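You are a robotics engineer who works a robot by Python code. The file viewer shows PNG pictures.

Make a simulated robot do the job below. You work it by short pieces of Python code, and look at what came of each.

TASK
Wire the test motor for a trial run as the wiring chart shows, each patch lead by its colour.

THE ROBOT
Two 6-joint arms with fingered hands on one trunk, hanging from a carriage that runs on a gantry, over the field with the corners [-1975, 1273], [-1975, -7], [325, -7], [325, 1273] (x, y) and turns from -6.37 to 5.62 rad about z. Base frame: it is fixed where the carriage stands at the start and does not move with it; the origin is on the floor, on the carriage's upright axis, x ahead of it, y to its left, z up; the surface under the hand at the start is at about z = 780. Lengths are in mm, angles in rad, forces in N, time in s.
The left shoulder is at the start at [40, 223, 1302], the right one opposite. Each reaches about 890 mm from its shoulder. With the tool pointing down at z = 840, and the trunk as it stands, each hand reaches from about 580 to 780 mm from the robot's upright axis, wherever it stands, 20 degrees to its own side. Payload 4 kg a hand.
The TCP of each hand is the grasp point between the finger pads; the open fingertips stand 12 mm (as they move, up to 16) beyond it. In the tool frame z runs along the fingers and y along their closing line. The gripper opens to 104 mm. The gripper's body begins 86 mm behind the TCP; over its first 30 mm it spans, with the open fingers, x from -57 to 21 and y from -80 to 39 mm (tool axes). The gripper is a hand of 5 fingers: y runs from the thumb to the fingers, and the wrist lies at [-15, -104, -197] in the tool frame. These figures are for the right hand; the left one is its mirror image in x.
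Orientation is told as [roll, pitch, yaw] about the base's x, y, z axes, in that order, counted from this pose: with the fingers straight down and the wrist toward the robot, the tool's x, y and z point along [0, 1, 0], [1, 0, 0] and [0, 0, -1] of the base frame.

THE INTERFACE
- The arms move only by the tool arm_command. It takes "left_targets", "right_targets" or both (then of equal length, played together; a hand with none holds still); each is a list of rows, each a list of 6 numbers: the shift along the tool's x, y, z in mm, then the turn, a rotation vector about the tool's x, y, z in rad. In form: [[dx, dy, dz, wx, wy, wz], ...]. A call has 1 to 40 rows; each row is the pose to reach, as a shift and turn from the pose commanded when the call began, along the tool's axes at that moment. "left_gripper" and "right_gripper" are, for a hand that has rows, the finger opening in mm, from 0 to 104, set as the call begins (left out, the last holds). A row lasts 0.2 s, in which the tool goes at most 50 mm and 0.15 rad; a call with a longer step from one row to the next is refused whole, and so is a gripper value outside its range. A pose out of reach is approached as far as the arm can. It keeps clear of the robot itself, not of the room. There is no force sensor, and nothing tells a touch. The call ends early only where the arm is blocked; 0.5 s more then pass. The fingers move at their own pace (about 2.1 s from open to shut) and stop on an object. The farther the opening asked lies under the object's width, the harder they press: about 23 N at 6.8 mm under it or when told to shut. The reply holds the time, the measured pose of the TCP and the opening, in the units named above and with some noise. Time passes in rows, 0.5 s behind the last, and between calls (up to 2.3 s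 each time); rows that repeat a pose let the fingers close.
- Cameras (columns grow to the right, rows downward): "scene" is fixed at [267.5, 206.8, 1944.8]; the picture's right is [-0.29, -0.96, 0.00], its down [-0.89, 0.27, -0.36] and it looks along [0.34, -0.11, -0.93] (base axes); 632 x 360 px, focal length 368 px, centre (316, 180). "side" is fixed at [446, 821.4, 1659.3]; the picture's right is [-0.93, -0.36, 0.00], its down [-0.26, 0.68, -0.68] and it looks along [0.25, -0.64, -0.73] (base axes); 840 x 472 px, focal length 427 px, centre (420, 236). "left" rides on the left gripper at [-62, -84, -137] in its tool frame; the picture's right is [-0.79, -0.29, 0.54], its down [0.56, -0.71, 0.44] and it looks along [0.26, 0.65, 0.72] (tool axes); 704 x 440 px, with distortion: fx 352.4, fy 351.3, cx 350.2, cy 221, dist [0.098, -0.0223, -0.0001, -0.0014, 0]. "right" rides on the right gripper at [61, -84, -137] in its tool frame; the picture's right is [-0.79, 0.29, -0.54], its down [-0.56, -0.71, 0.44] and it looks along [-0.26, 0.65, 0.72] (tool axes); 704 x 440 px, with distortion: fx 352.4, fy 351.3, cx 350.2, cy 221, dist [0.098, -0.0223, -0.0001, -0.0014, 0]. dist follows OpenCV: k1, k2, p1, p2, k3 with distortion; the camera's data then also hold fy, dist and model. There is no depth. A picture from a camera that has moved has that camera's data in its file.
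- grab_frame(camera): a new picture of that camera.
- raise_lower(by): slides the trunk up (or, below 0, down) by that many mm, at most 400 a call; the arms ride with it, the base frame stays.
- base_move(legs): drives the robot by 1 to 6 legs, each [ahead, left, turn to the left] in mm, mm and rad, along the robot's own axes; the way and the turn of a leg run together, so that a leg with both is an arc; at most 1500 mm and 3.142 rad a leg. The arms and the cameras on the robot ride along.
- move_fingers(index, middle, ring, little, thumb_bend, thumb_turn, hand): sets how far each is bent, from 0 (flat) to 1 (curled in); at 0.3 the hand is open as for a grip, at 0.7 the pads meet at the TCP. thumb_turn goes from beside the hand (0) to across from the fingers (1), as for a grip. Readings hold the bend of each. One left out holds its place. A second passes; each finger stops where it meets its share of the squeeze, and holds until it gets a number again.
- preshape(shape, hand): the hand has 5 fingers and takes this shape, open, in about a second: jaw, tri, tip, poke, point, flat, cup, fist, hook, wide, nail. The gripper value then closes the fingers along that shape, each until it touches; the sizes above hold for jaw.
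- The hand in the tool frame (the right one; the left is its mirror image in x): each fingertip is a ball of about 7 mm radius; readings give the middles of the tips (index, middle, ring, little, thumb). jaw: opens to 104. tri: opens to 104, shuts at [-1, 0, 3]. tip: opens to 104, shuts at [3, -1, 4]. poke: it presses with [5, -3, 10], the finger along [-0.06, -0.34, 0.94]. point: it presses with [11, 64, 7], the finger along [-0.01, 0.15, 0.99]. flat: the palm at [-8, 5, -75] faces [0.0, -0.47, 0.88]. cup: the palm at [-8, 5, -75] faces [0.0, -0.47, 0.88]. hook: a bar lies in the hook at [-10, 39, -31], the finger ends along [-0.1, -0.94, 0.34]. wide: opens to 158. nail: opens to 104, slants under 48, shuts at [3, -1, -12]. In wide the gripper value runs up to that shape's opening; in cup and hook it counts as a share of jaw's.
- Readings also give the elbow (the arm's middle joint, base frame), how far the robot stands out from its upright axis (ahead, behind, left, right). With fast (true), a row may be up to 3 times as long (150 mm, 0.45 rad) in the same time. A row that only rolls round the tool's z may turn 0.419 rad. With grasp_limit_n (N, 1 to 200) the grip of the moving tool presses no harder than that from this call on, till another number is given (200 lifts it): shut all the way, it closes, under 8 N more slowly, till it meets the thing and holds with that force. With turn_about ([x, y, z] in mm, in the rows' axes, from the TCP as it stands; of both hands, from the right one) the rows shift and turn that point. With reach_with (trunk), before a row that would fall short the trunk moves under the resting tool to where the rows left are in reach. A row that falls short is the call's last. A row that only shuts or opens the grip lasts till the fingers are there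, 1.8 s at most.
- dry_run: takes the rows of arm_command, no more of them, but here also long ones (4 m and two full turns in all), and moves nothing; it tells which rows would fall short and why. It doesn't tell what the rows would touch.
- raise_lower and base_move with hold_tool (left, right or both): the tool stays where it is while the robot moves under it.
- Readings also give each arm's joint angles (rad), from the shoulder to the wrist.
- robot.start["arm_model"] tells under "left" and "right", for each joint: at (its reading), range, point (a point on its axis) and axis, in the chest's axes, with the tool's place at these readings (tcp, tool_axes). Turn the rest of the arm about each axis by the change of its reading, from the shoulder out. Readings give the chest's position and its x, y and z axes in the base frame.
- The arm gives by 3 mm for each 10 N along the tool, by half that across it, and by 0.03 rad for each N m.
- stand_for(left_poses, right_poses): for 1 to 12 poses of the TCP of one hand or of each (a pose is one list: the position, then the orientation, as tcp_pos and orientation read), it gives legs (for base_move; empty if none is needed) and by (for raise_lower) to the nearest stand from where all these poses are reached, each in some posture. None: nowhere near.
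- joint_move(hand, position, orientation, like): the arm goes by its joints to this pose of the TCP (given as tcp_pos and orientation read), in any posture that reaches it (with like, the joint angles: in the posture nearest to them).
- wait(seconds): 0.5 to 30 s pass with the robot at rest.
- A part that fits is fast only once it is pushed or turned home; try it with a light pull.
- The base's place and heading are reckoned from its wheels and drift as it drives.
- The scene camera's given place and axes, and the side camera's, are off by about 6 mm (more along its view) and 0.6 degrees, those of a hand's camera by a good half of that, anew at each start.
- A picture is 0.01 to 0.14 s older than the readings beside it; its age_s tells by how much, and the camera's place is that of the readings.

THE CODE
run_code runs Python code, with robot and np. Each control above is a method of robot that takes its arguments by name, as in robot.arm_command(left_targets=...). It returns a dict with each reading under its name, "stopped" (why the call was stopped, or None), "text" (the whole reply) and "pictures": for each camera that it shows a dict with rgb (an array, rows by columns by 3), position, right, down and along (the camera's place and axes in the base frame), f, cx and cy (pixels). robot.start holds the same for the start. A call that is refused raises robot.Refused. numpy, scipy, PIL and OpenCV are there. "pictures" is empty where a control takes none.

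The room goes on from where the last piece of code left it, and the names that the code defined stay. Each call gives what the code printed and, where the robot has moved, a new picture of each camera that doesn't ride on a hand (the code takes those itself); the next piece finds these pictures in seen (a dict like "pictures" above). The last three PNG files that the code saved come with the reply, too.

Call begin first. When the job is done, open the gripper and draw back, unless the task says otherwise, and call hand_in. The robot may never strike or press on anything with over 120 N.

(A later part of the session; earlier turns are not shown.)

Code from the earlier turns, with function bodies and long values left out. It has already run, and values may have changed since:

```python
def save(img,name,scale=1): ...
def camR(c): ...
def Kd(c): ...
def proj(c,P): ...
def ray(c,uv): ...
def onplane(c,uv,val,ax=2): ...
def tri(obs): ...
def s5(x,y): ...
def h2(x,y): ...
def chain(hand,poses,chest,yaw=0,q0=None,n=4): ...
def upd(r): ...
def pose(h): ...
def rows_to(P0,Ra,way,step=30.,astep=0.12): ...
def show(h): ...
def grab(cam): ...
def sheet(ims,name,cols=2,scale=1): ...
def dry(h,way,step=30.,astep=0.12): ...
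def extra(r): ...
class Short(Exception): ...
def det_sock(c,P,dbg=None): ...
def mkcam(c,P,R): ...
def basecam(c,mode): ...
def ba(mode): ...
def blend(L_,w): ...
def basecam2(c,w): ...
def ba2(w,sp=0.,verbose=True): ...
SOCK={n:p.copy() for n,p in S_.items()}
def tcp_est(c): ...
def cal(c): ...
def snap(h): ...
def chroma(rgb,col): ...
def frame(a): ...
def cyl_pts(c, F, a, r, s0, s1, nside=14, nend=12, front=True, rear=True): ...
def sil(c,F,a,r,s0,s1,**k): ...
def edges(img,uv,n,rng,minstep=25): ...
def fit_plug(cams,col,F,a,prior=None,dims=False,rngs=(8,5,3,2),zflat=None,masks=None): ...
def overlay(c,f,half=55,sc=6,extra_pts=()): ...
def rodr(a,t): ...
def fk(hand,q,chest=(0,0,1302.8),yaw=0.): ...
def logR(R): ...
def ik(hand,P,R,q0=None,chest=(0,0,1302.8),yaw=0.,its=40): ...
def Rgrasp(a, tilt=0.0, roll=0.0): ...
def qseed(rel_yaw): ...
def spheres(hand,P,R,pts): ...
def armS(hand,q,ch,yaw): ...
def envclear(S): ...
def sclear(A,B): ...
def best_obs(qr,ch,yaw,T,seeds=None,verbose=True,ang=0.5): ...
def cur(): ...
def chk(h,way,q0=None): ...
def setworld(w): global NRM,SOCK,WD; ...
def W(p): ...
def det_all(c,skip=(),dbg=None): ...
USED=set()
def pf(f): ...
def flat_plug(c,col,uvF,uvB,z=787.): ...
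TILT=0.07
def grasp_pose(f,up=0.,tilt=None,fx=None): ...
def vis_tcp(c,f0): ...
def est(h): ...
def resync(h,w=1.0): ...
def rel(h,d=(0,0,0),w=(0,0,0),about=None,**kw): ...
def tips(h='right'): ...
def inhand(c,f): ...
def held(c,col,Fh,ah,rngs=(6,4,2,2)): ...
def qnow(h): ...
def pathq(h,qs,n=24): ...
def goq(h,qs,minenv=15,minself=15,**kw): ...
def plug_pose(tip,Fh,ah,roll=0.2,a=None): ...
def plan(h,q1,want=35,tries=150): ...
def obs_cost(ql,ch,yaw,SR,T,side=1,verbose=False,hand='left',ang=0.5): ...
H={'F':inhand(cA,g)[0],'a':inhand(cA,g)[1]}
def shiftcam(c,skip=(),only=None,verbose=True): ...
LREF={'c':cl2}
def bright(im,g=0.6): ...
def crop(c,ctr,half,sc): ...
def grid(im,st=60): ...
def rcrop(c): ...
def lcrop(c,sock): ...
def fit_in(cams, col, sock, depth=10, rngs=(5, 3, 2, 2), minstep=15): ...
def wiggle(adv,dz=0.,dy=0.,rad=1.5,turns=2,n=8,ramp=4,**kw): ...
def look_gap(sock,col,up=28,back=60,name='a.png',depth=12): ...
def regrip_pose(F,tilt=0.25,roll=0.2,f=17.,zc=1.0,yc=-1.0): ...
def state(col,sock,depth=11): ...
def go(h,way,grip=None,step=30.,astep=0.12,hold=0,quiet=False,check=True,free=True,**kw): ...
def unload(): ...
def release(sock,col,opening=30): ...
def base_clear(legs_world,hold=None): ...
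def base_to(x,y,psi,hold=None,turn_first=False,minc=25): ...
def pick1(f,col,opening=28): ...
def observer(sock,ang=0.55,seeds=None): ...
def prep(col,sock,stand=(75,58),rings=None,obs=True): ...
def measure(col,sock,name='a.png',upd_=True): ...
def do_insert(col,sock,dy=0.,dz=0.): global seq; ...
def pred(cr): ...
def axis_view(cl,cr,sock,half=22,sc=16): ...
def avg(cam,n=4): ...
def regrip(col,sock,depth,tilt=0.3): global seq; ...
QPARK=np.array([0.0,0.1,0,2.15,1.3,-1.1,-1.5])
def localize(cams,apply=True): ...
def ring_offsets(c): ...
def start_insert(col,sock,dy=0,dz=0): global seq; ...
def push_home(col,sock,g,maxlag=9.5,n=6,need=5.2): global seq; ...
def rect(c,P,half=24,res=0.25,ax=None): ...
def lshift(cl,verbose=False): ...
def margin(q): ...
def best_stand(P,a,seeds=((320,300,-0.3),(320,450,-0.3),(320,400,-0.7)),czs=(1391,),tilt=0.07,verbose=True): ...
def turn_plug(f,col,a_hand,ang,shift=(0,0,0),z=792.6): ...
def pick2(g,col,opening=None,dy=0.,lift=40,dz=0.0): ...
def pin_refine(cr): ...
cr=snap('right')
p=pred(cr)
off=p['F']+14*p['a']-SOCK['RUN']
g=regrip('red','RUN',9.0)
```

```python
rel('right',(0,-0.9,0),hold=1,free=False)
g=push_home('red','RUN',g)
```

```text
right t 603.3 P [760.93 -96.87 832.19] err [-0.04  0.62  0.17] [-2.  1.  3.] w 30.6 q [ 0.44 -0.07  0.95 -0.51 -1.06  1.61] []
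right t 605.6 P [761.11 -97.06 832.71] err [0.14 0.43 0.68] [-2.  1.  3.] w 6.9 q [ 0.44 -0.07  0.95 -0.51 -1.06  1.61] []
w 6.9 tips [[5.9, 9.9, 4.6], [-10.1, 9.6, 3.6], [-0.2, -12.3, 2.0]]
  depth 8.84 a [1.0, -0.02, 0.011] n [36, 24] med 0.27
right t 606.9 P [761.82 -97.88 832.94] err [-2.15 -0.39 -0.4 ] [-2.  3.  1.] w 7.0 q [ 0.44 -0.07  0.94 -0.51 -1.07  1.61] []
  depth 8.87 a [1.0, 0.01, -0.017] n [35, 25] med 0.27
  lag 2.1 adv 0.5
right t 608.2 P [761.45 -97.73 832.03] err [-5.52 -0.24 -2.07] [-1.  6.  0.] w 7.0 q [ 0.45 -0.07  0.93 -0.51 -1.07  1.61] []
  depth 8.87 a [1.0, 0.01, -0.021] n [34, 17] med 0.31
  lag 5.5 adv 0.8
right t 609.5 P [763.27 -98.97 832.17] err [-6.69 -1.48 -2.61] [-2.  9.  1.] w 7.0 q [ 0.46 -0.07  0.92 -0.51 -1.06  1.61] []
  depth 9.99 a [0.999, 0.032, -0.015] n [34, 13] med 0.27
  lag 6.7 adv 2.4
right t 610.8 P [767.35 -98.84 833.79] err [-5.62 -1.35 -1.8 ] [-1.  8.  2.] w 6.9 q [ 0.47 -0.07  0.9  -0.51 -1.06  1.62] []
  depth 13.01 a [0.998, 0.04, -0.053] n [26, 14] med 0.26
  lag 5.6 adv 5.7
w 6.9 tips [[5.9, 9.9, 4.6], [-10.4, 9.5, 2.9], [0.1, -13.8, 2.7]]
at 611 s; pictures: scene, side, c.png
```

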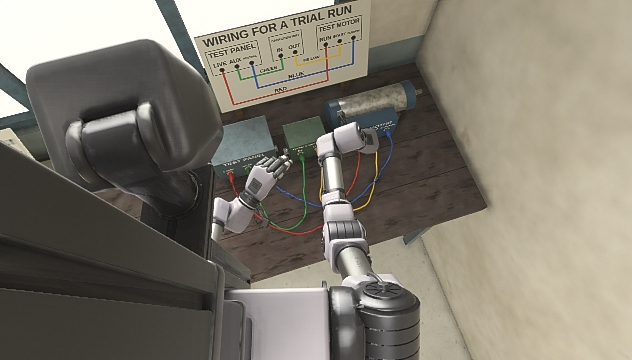

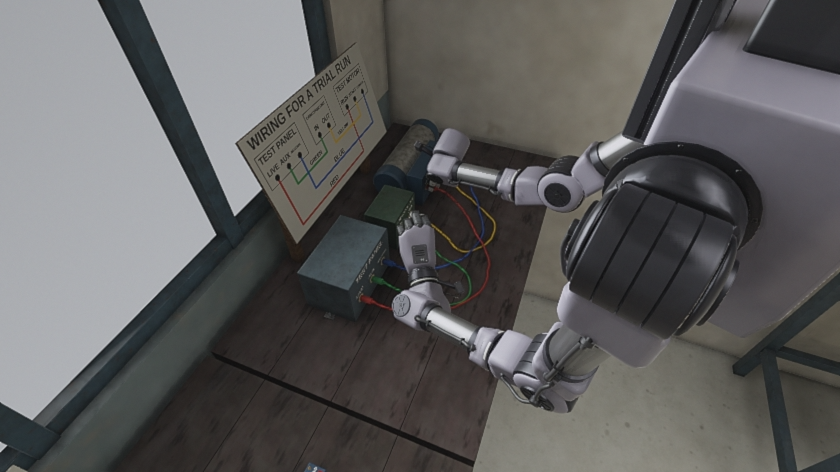

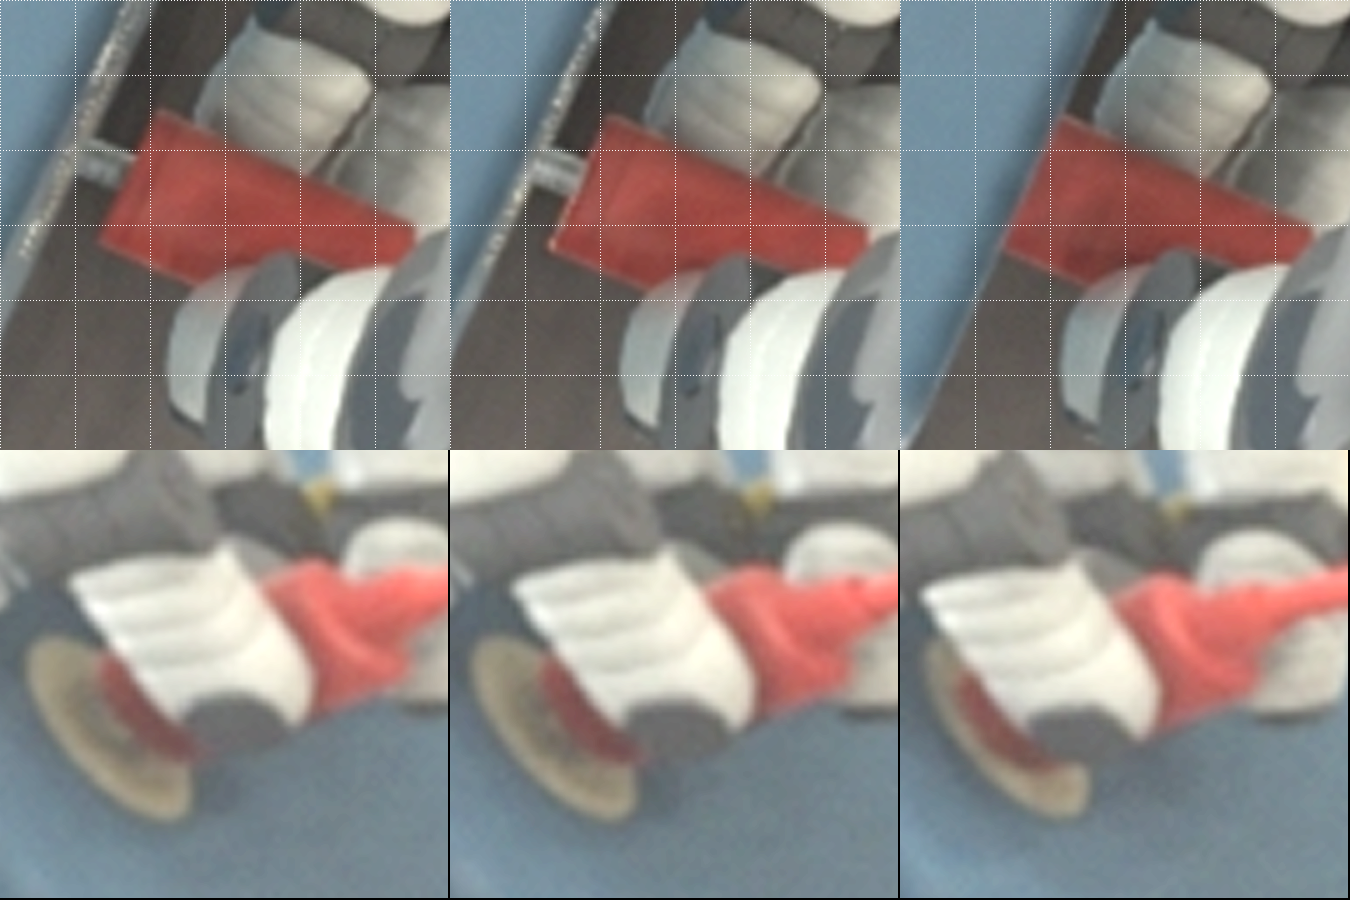

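```python
rel('right',NRM*2.2+np.array([0,0,0.2]),step=1,hold=2,free=False)
g=release('RUN','red')
```

```text
right t 611.9 P [768.59 -97.91 834.04] err [-6.58 -0.42 -1.75] [ 0. 11.  2.] w 6.9 q [ 0.48 -0.08  0.89 -0.51 -1.06  1.62] []
right t 613.0 P [767.2  -98.69 833.92] err [-1.91 -0.82 -0.26] [-1.  4.  3.] w 6.9 q [ 0.46 -0.07  0.91 -0.51 -1.06  1.61] []
right t 614.8 P [769.75 -98.09 835.69] err [ 0.64 -0.21  1.51] [-1. -1.  2.] w 29.8 q [ 0.47 -0.08  0.91 -0.51 -1.06  1.62] []
right t 615.9 P [760.64 -98.29 863.2 ] err [ 1.2  -0.31  0.26] [-0. -1.  1.] w 29.8 q [ 0.42 -0.08  1.08 -0.48 -1.16  1.55] []
right t 616.9 P [ 730.15 -100.34  859.91] err [ 0.8  -0.91 -1.41] [ 0. -3.  0.] w 29.8 q [ 0.46 -0.07  1.03 -0.5  -1.34  1.42] []
cam [ -3.63  49.24 188.16]
  depth 14.81 a [0.999, 0.044, -0.009] n [45, 48] med 0.4
F [785.15 -96.67 829.37] a [1.0, -0.011, -0.005] n [48, 42] med 0.13 rb 7.0
front-socket [ 0.8  -1.23  0.05]
at 617 s; pictures: scene, side, a.png
```

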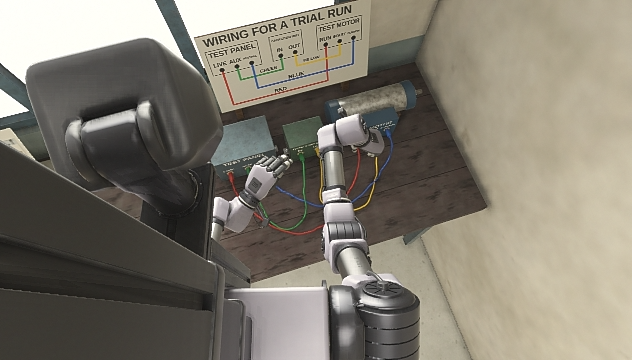

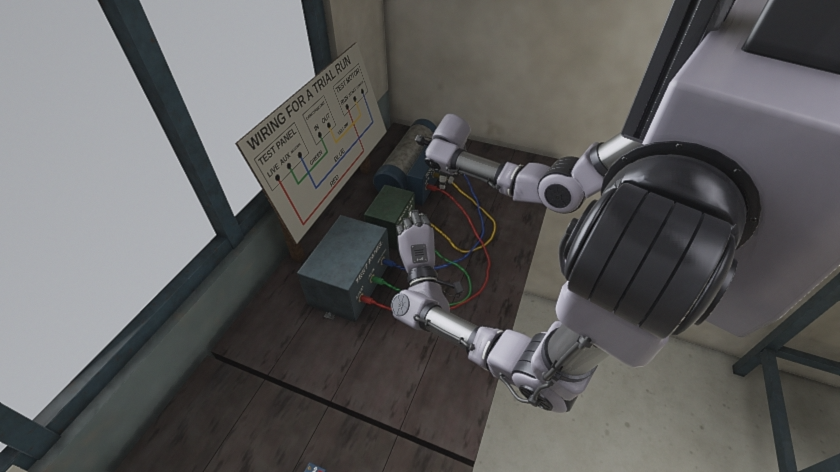

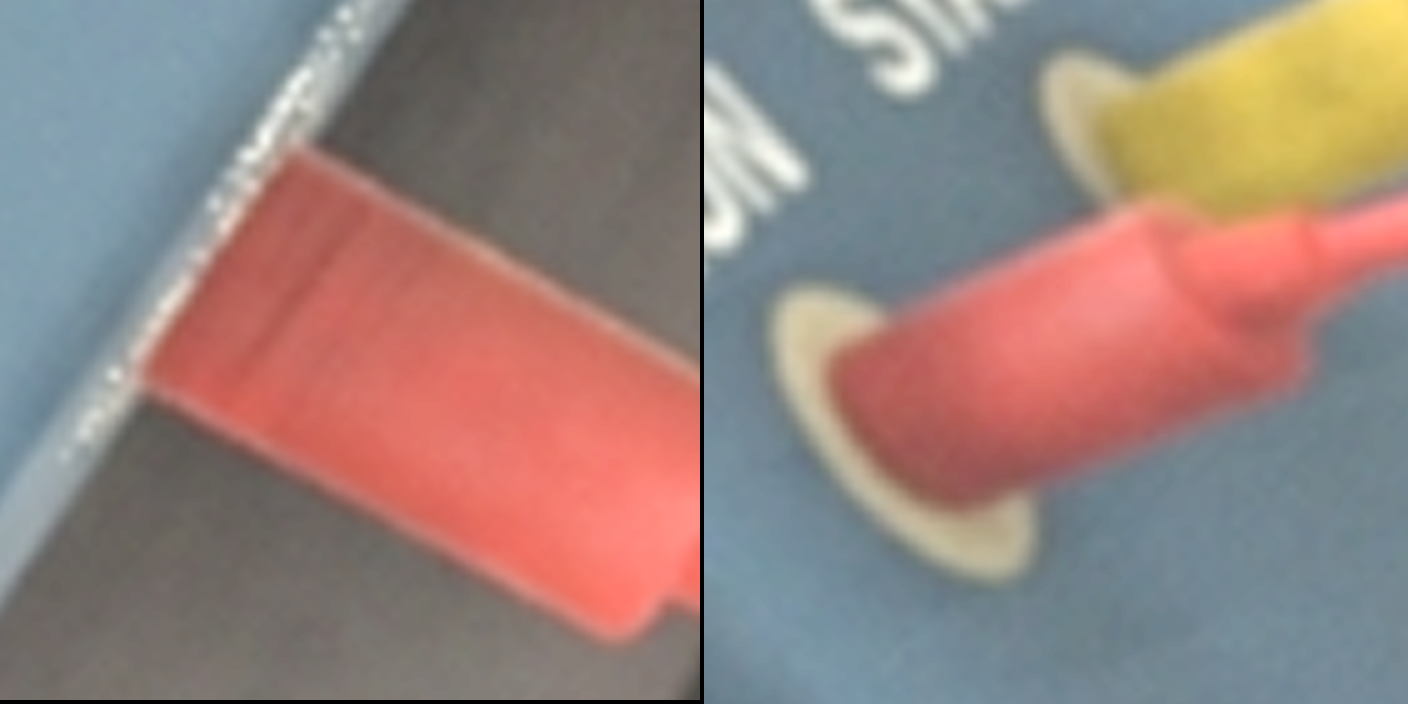

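```python
USED.add('RUN')
goq('left',plan('left',QPARK,tries=60))
go('right',((722,-135,890),Rgrasp(NRM,TILT,0.2)),hold=1); cA=snap('right')
ch,yaw=cur(); base_to(ch[0],ch[1]+185,yaw); cB=snap('right'); print(est('right')[0])
ch,yaw=cur(); base_to(ch[0],ch[1]+215,yaw); cC=snap('right'); print(est('right')[0])
ims=[]
for c_,ns in ((cC,('LIVE','AUX','NEU')),(cB,('IN','OUT')),(cA,('RUN','START','COM'))):
    for n in ns:
        uv=proj(c_,SOCK[n]-NRM*8)[0]; print(n,uv)
        ims.append(bright(crop(c_,np.clip(uv,[36,36],[668,404]),35,5),0.7))
sheet(ims,'a.png',4); sheet([cC,cB,cA],'b.png',2)
```

```text
path clear env 43 self 90 8
left t 619.1 P [ 760.23  280.57 1099.44] err [ 2.07 -0.1   1.32] [3. 2. 2.] w 8.0 q [ 0.01  0.1   2.14  1.29 -1.1  -1.49] []
right t 620.1 P [ 722.97 -134.85  889.72] err [ 0.97  0.15 -0.28] [ 1. -3.  1.] w 29.8 q [ 0.48 -0.01  1.12 -0.42 -1.42  1.35] []
base clearance {'left': np.float64(70.90024930589567), 'right': np.float64(35.64572893674447)}
base (array([ 254.4,  519.5, 1390.7]), np.float64(-0.28243413724621796)) []
[719.11  42.24 889.87]
base clearance {'left': np.float64(43.756880076218636), 'right': np.float64(34.581959758208015)}
base (array([ 254.1,  734.3, 1391.1]), np.float64(-0.2809781504431105)) []
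[719.17 257.69 890.31]
LIVE [119.29 404.93]
AUX [199.84 289.52]
NEU [255.58 207.94]
IN [156.63 351.71]
OUT [225.05 252.44]
RUN [181.19 329.12]
START [242.99 237.3 ]
COM [288.09 168.74]
at 624 s; pictures: scene, side, a.png, b.png
```

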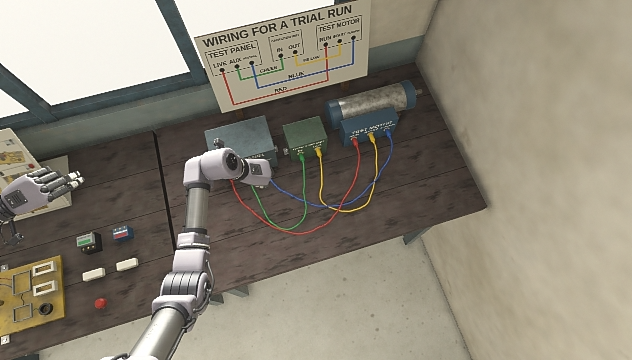

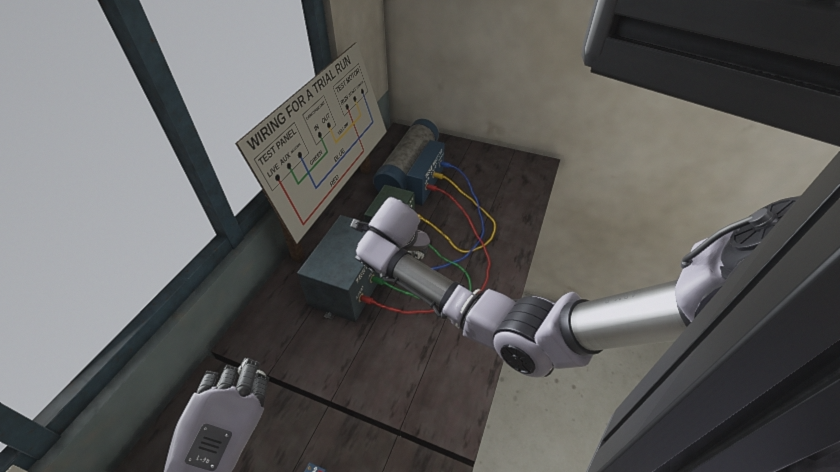

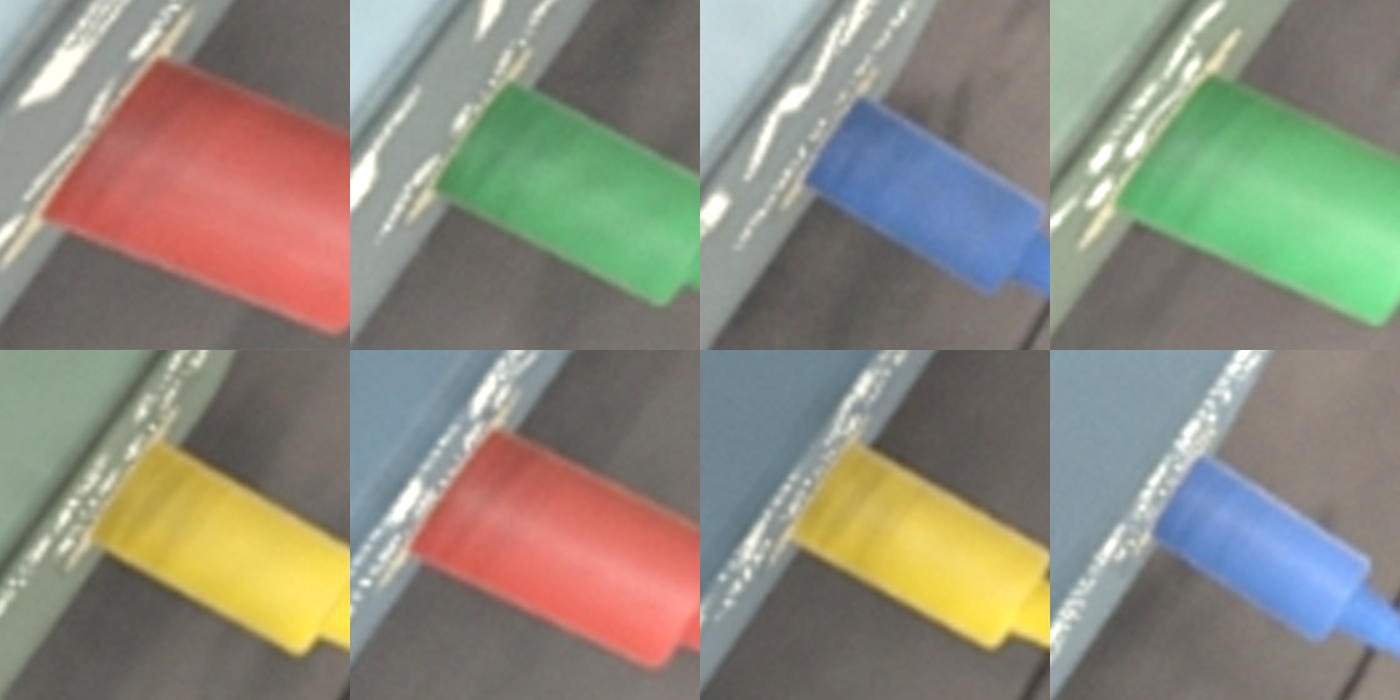

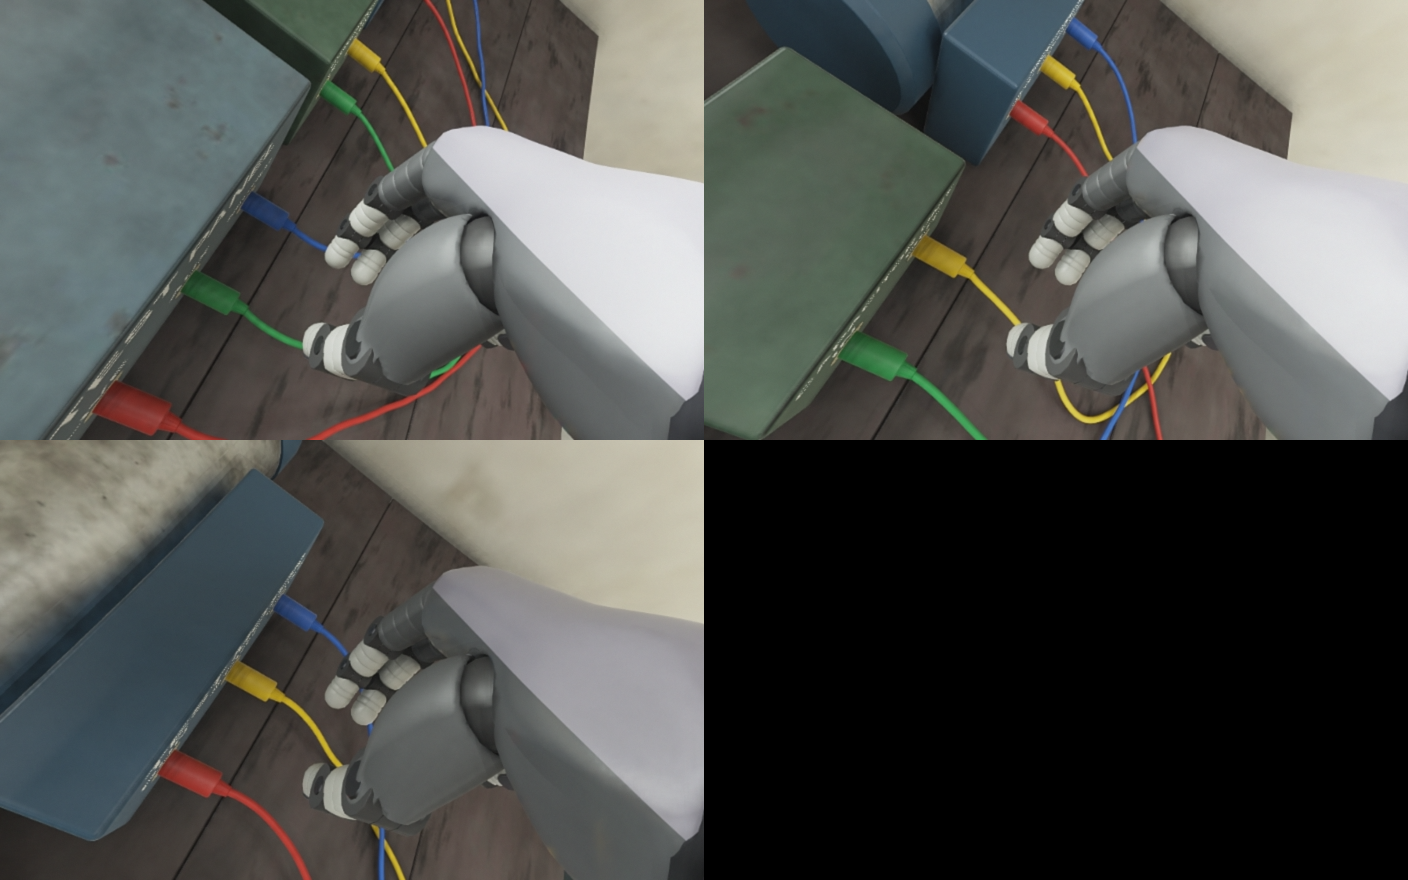

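```python
go('right',((680,235,960),Rgrasp(NRM,TILT,0.2)),hold=1)
ch,yaw=cur(); base_to(ch[0]-200,ch[1],yaw)
rel('right',grip=90,hold=4); rel('left',grip=90,hold=4)
robot.wait(seconds=3)
s=grab('scene'); d=grab('side'); print(est('right')[0],est('left')[0])
save(s['rgb'][0:290,170:470],'a.png',4); save(d['rgb'][30:350,220:580],'b.png',3)
s0=robot.start['pictures']['scene']; sheet([s0,s],'c.png',2)
```

```text
right t 625.1 P [679.84 236.75 960.64] err [-0.16  1.75  0.64] [-1. -3.  2.] w 29.5 q [ 0.41  0.07  1.46 -0.35 -1.66  1.23] []
base clearance {'left': np.float64(43.75553006299771), 'right': np.float64(88.92483973413408)}
base (array([  55.8,  733.8, 1391.3]), np.float64(-0.2797419855094492)) []
right t 629.1 P [481.8  236.43 960.43] err [-0.3  -0.05  0.05] [ 0. -0.  0.] w 90.9 q [ 0.41  0.07  1.45 -0.35 -1.66  1.23] []
left t 631.5 P [ 558.16  672.63 1098.25] err [-0.44 -0.01 -0.13] [ 0.  0. -0.] w 92.8 q [ 0.01  0.1   2.14  1.3  -1.1  -1.5 ] []
[481.8  236.43 960.43] [ 558.16  672.63 1098.25]
at 635 s; pictures: scene, side, a.png, b.png, c.png
```

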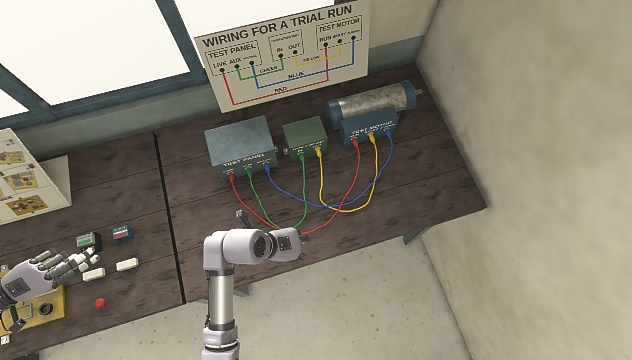

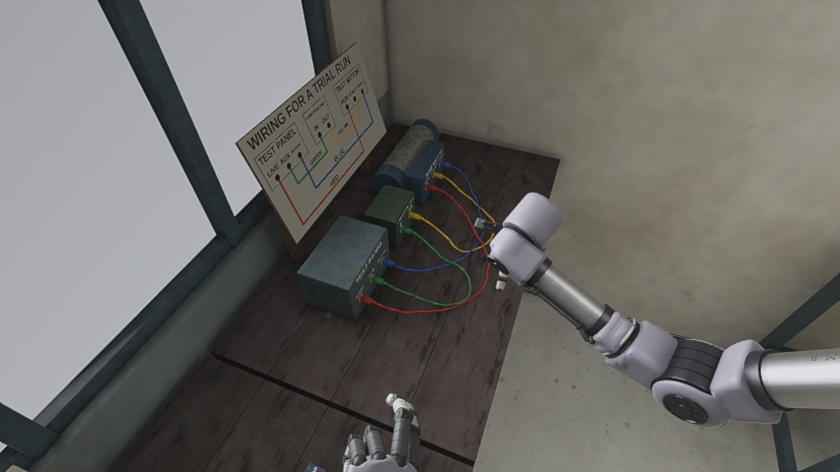

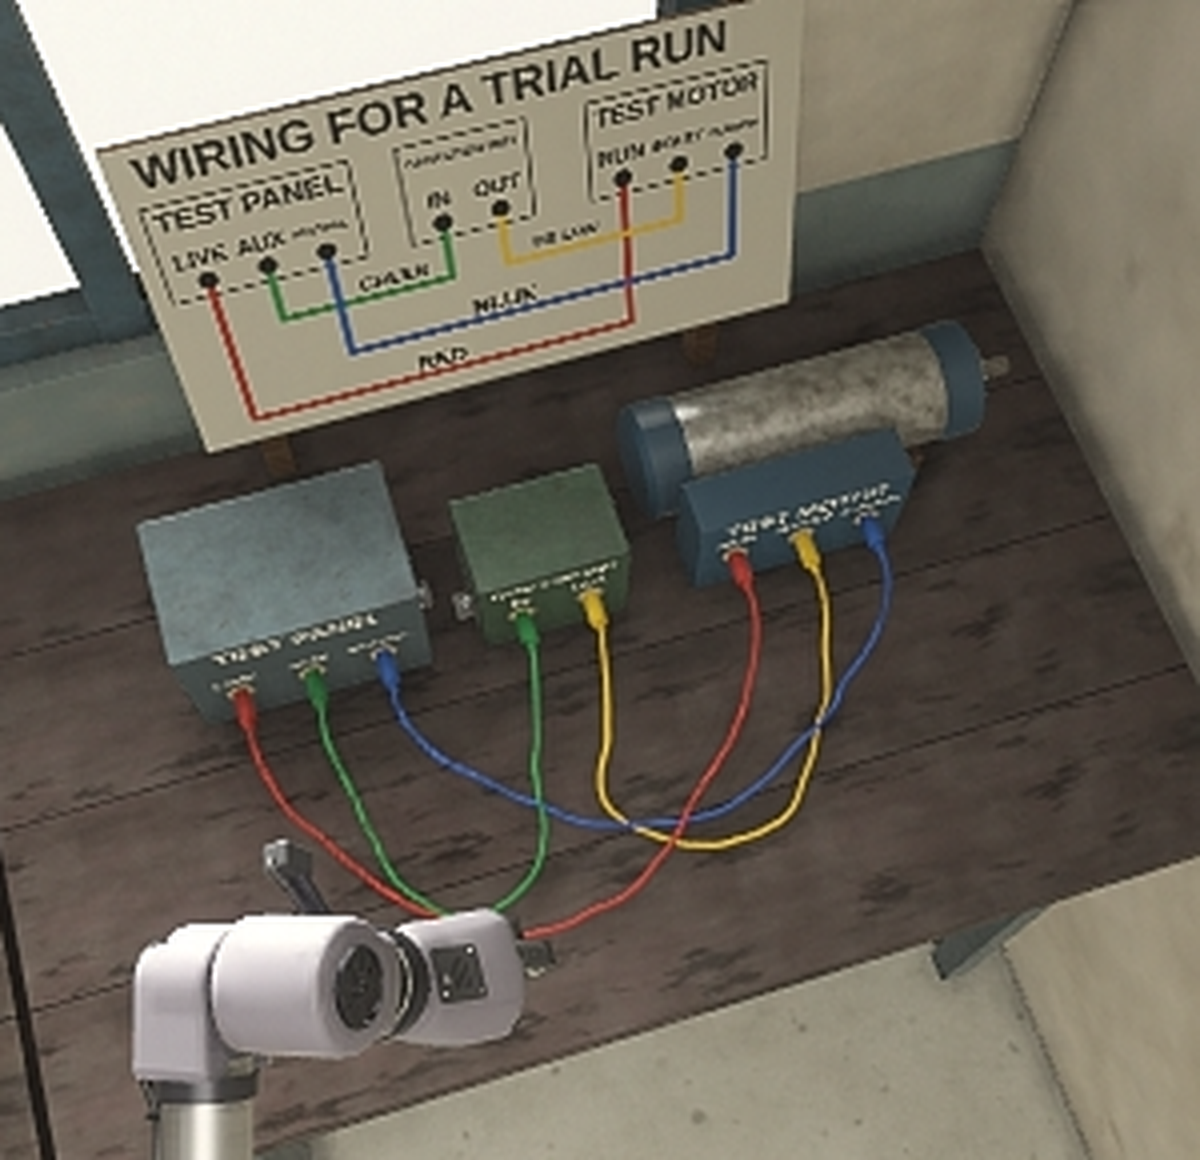

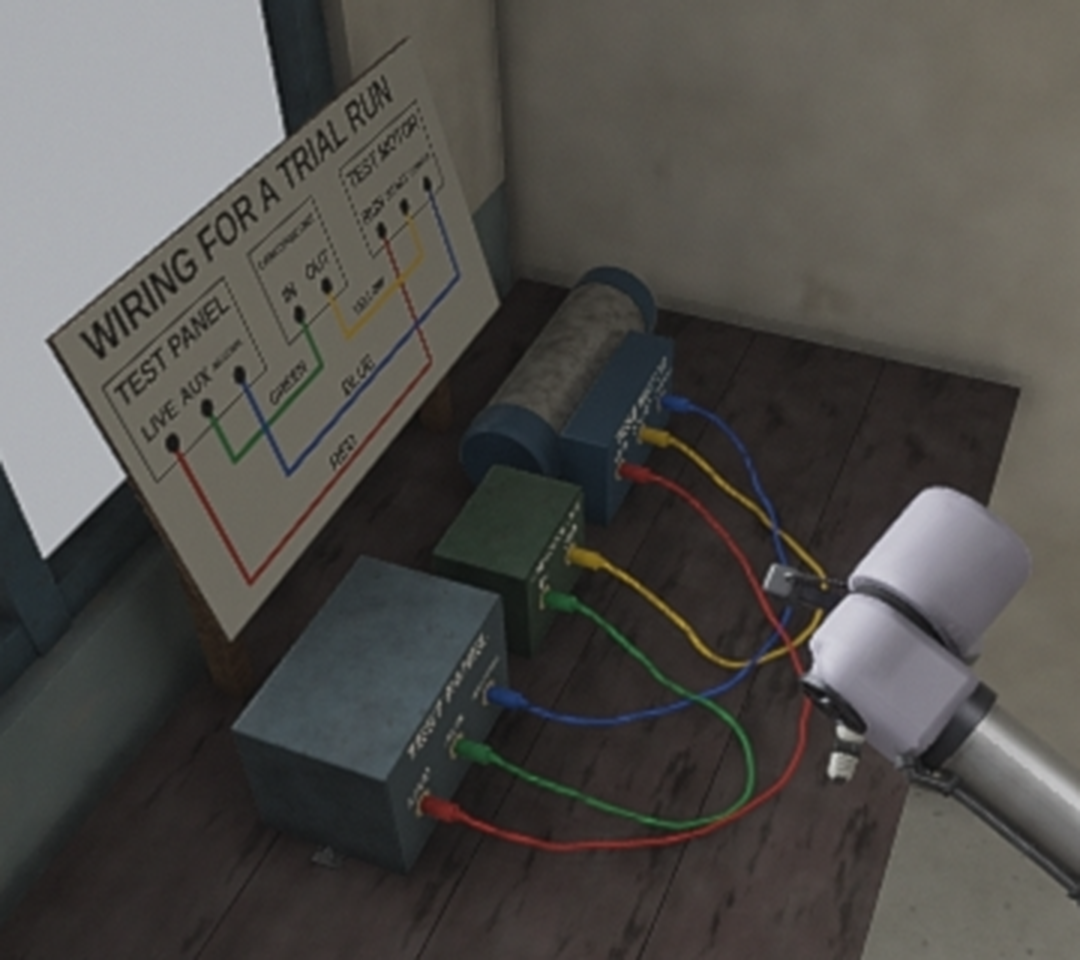

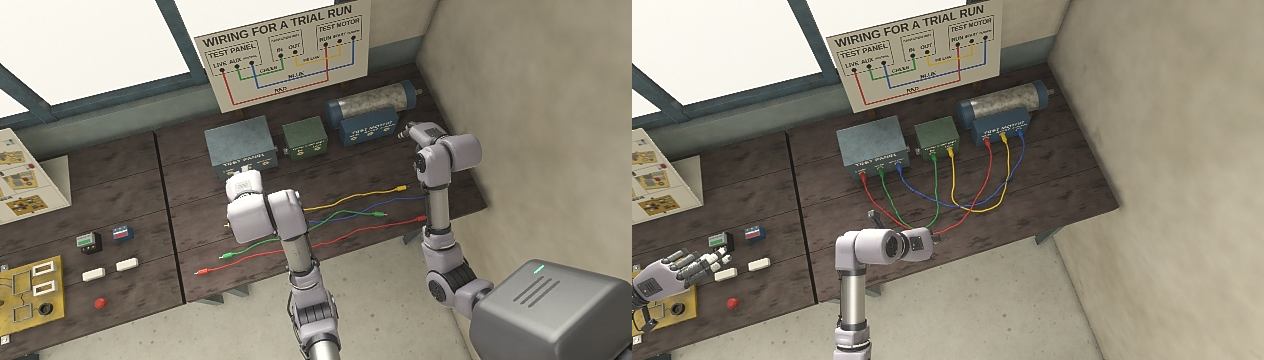

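Request:
hand_in()

```text
Handed in.
```

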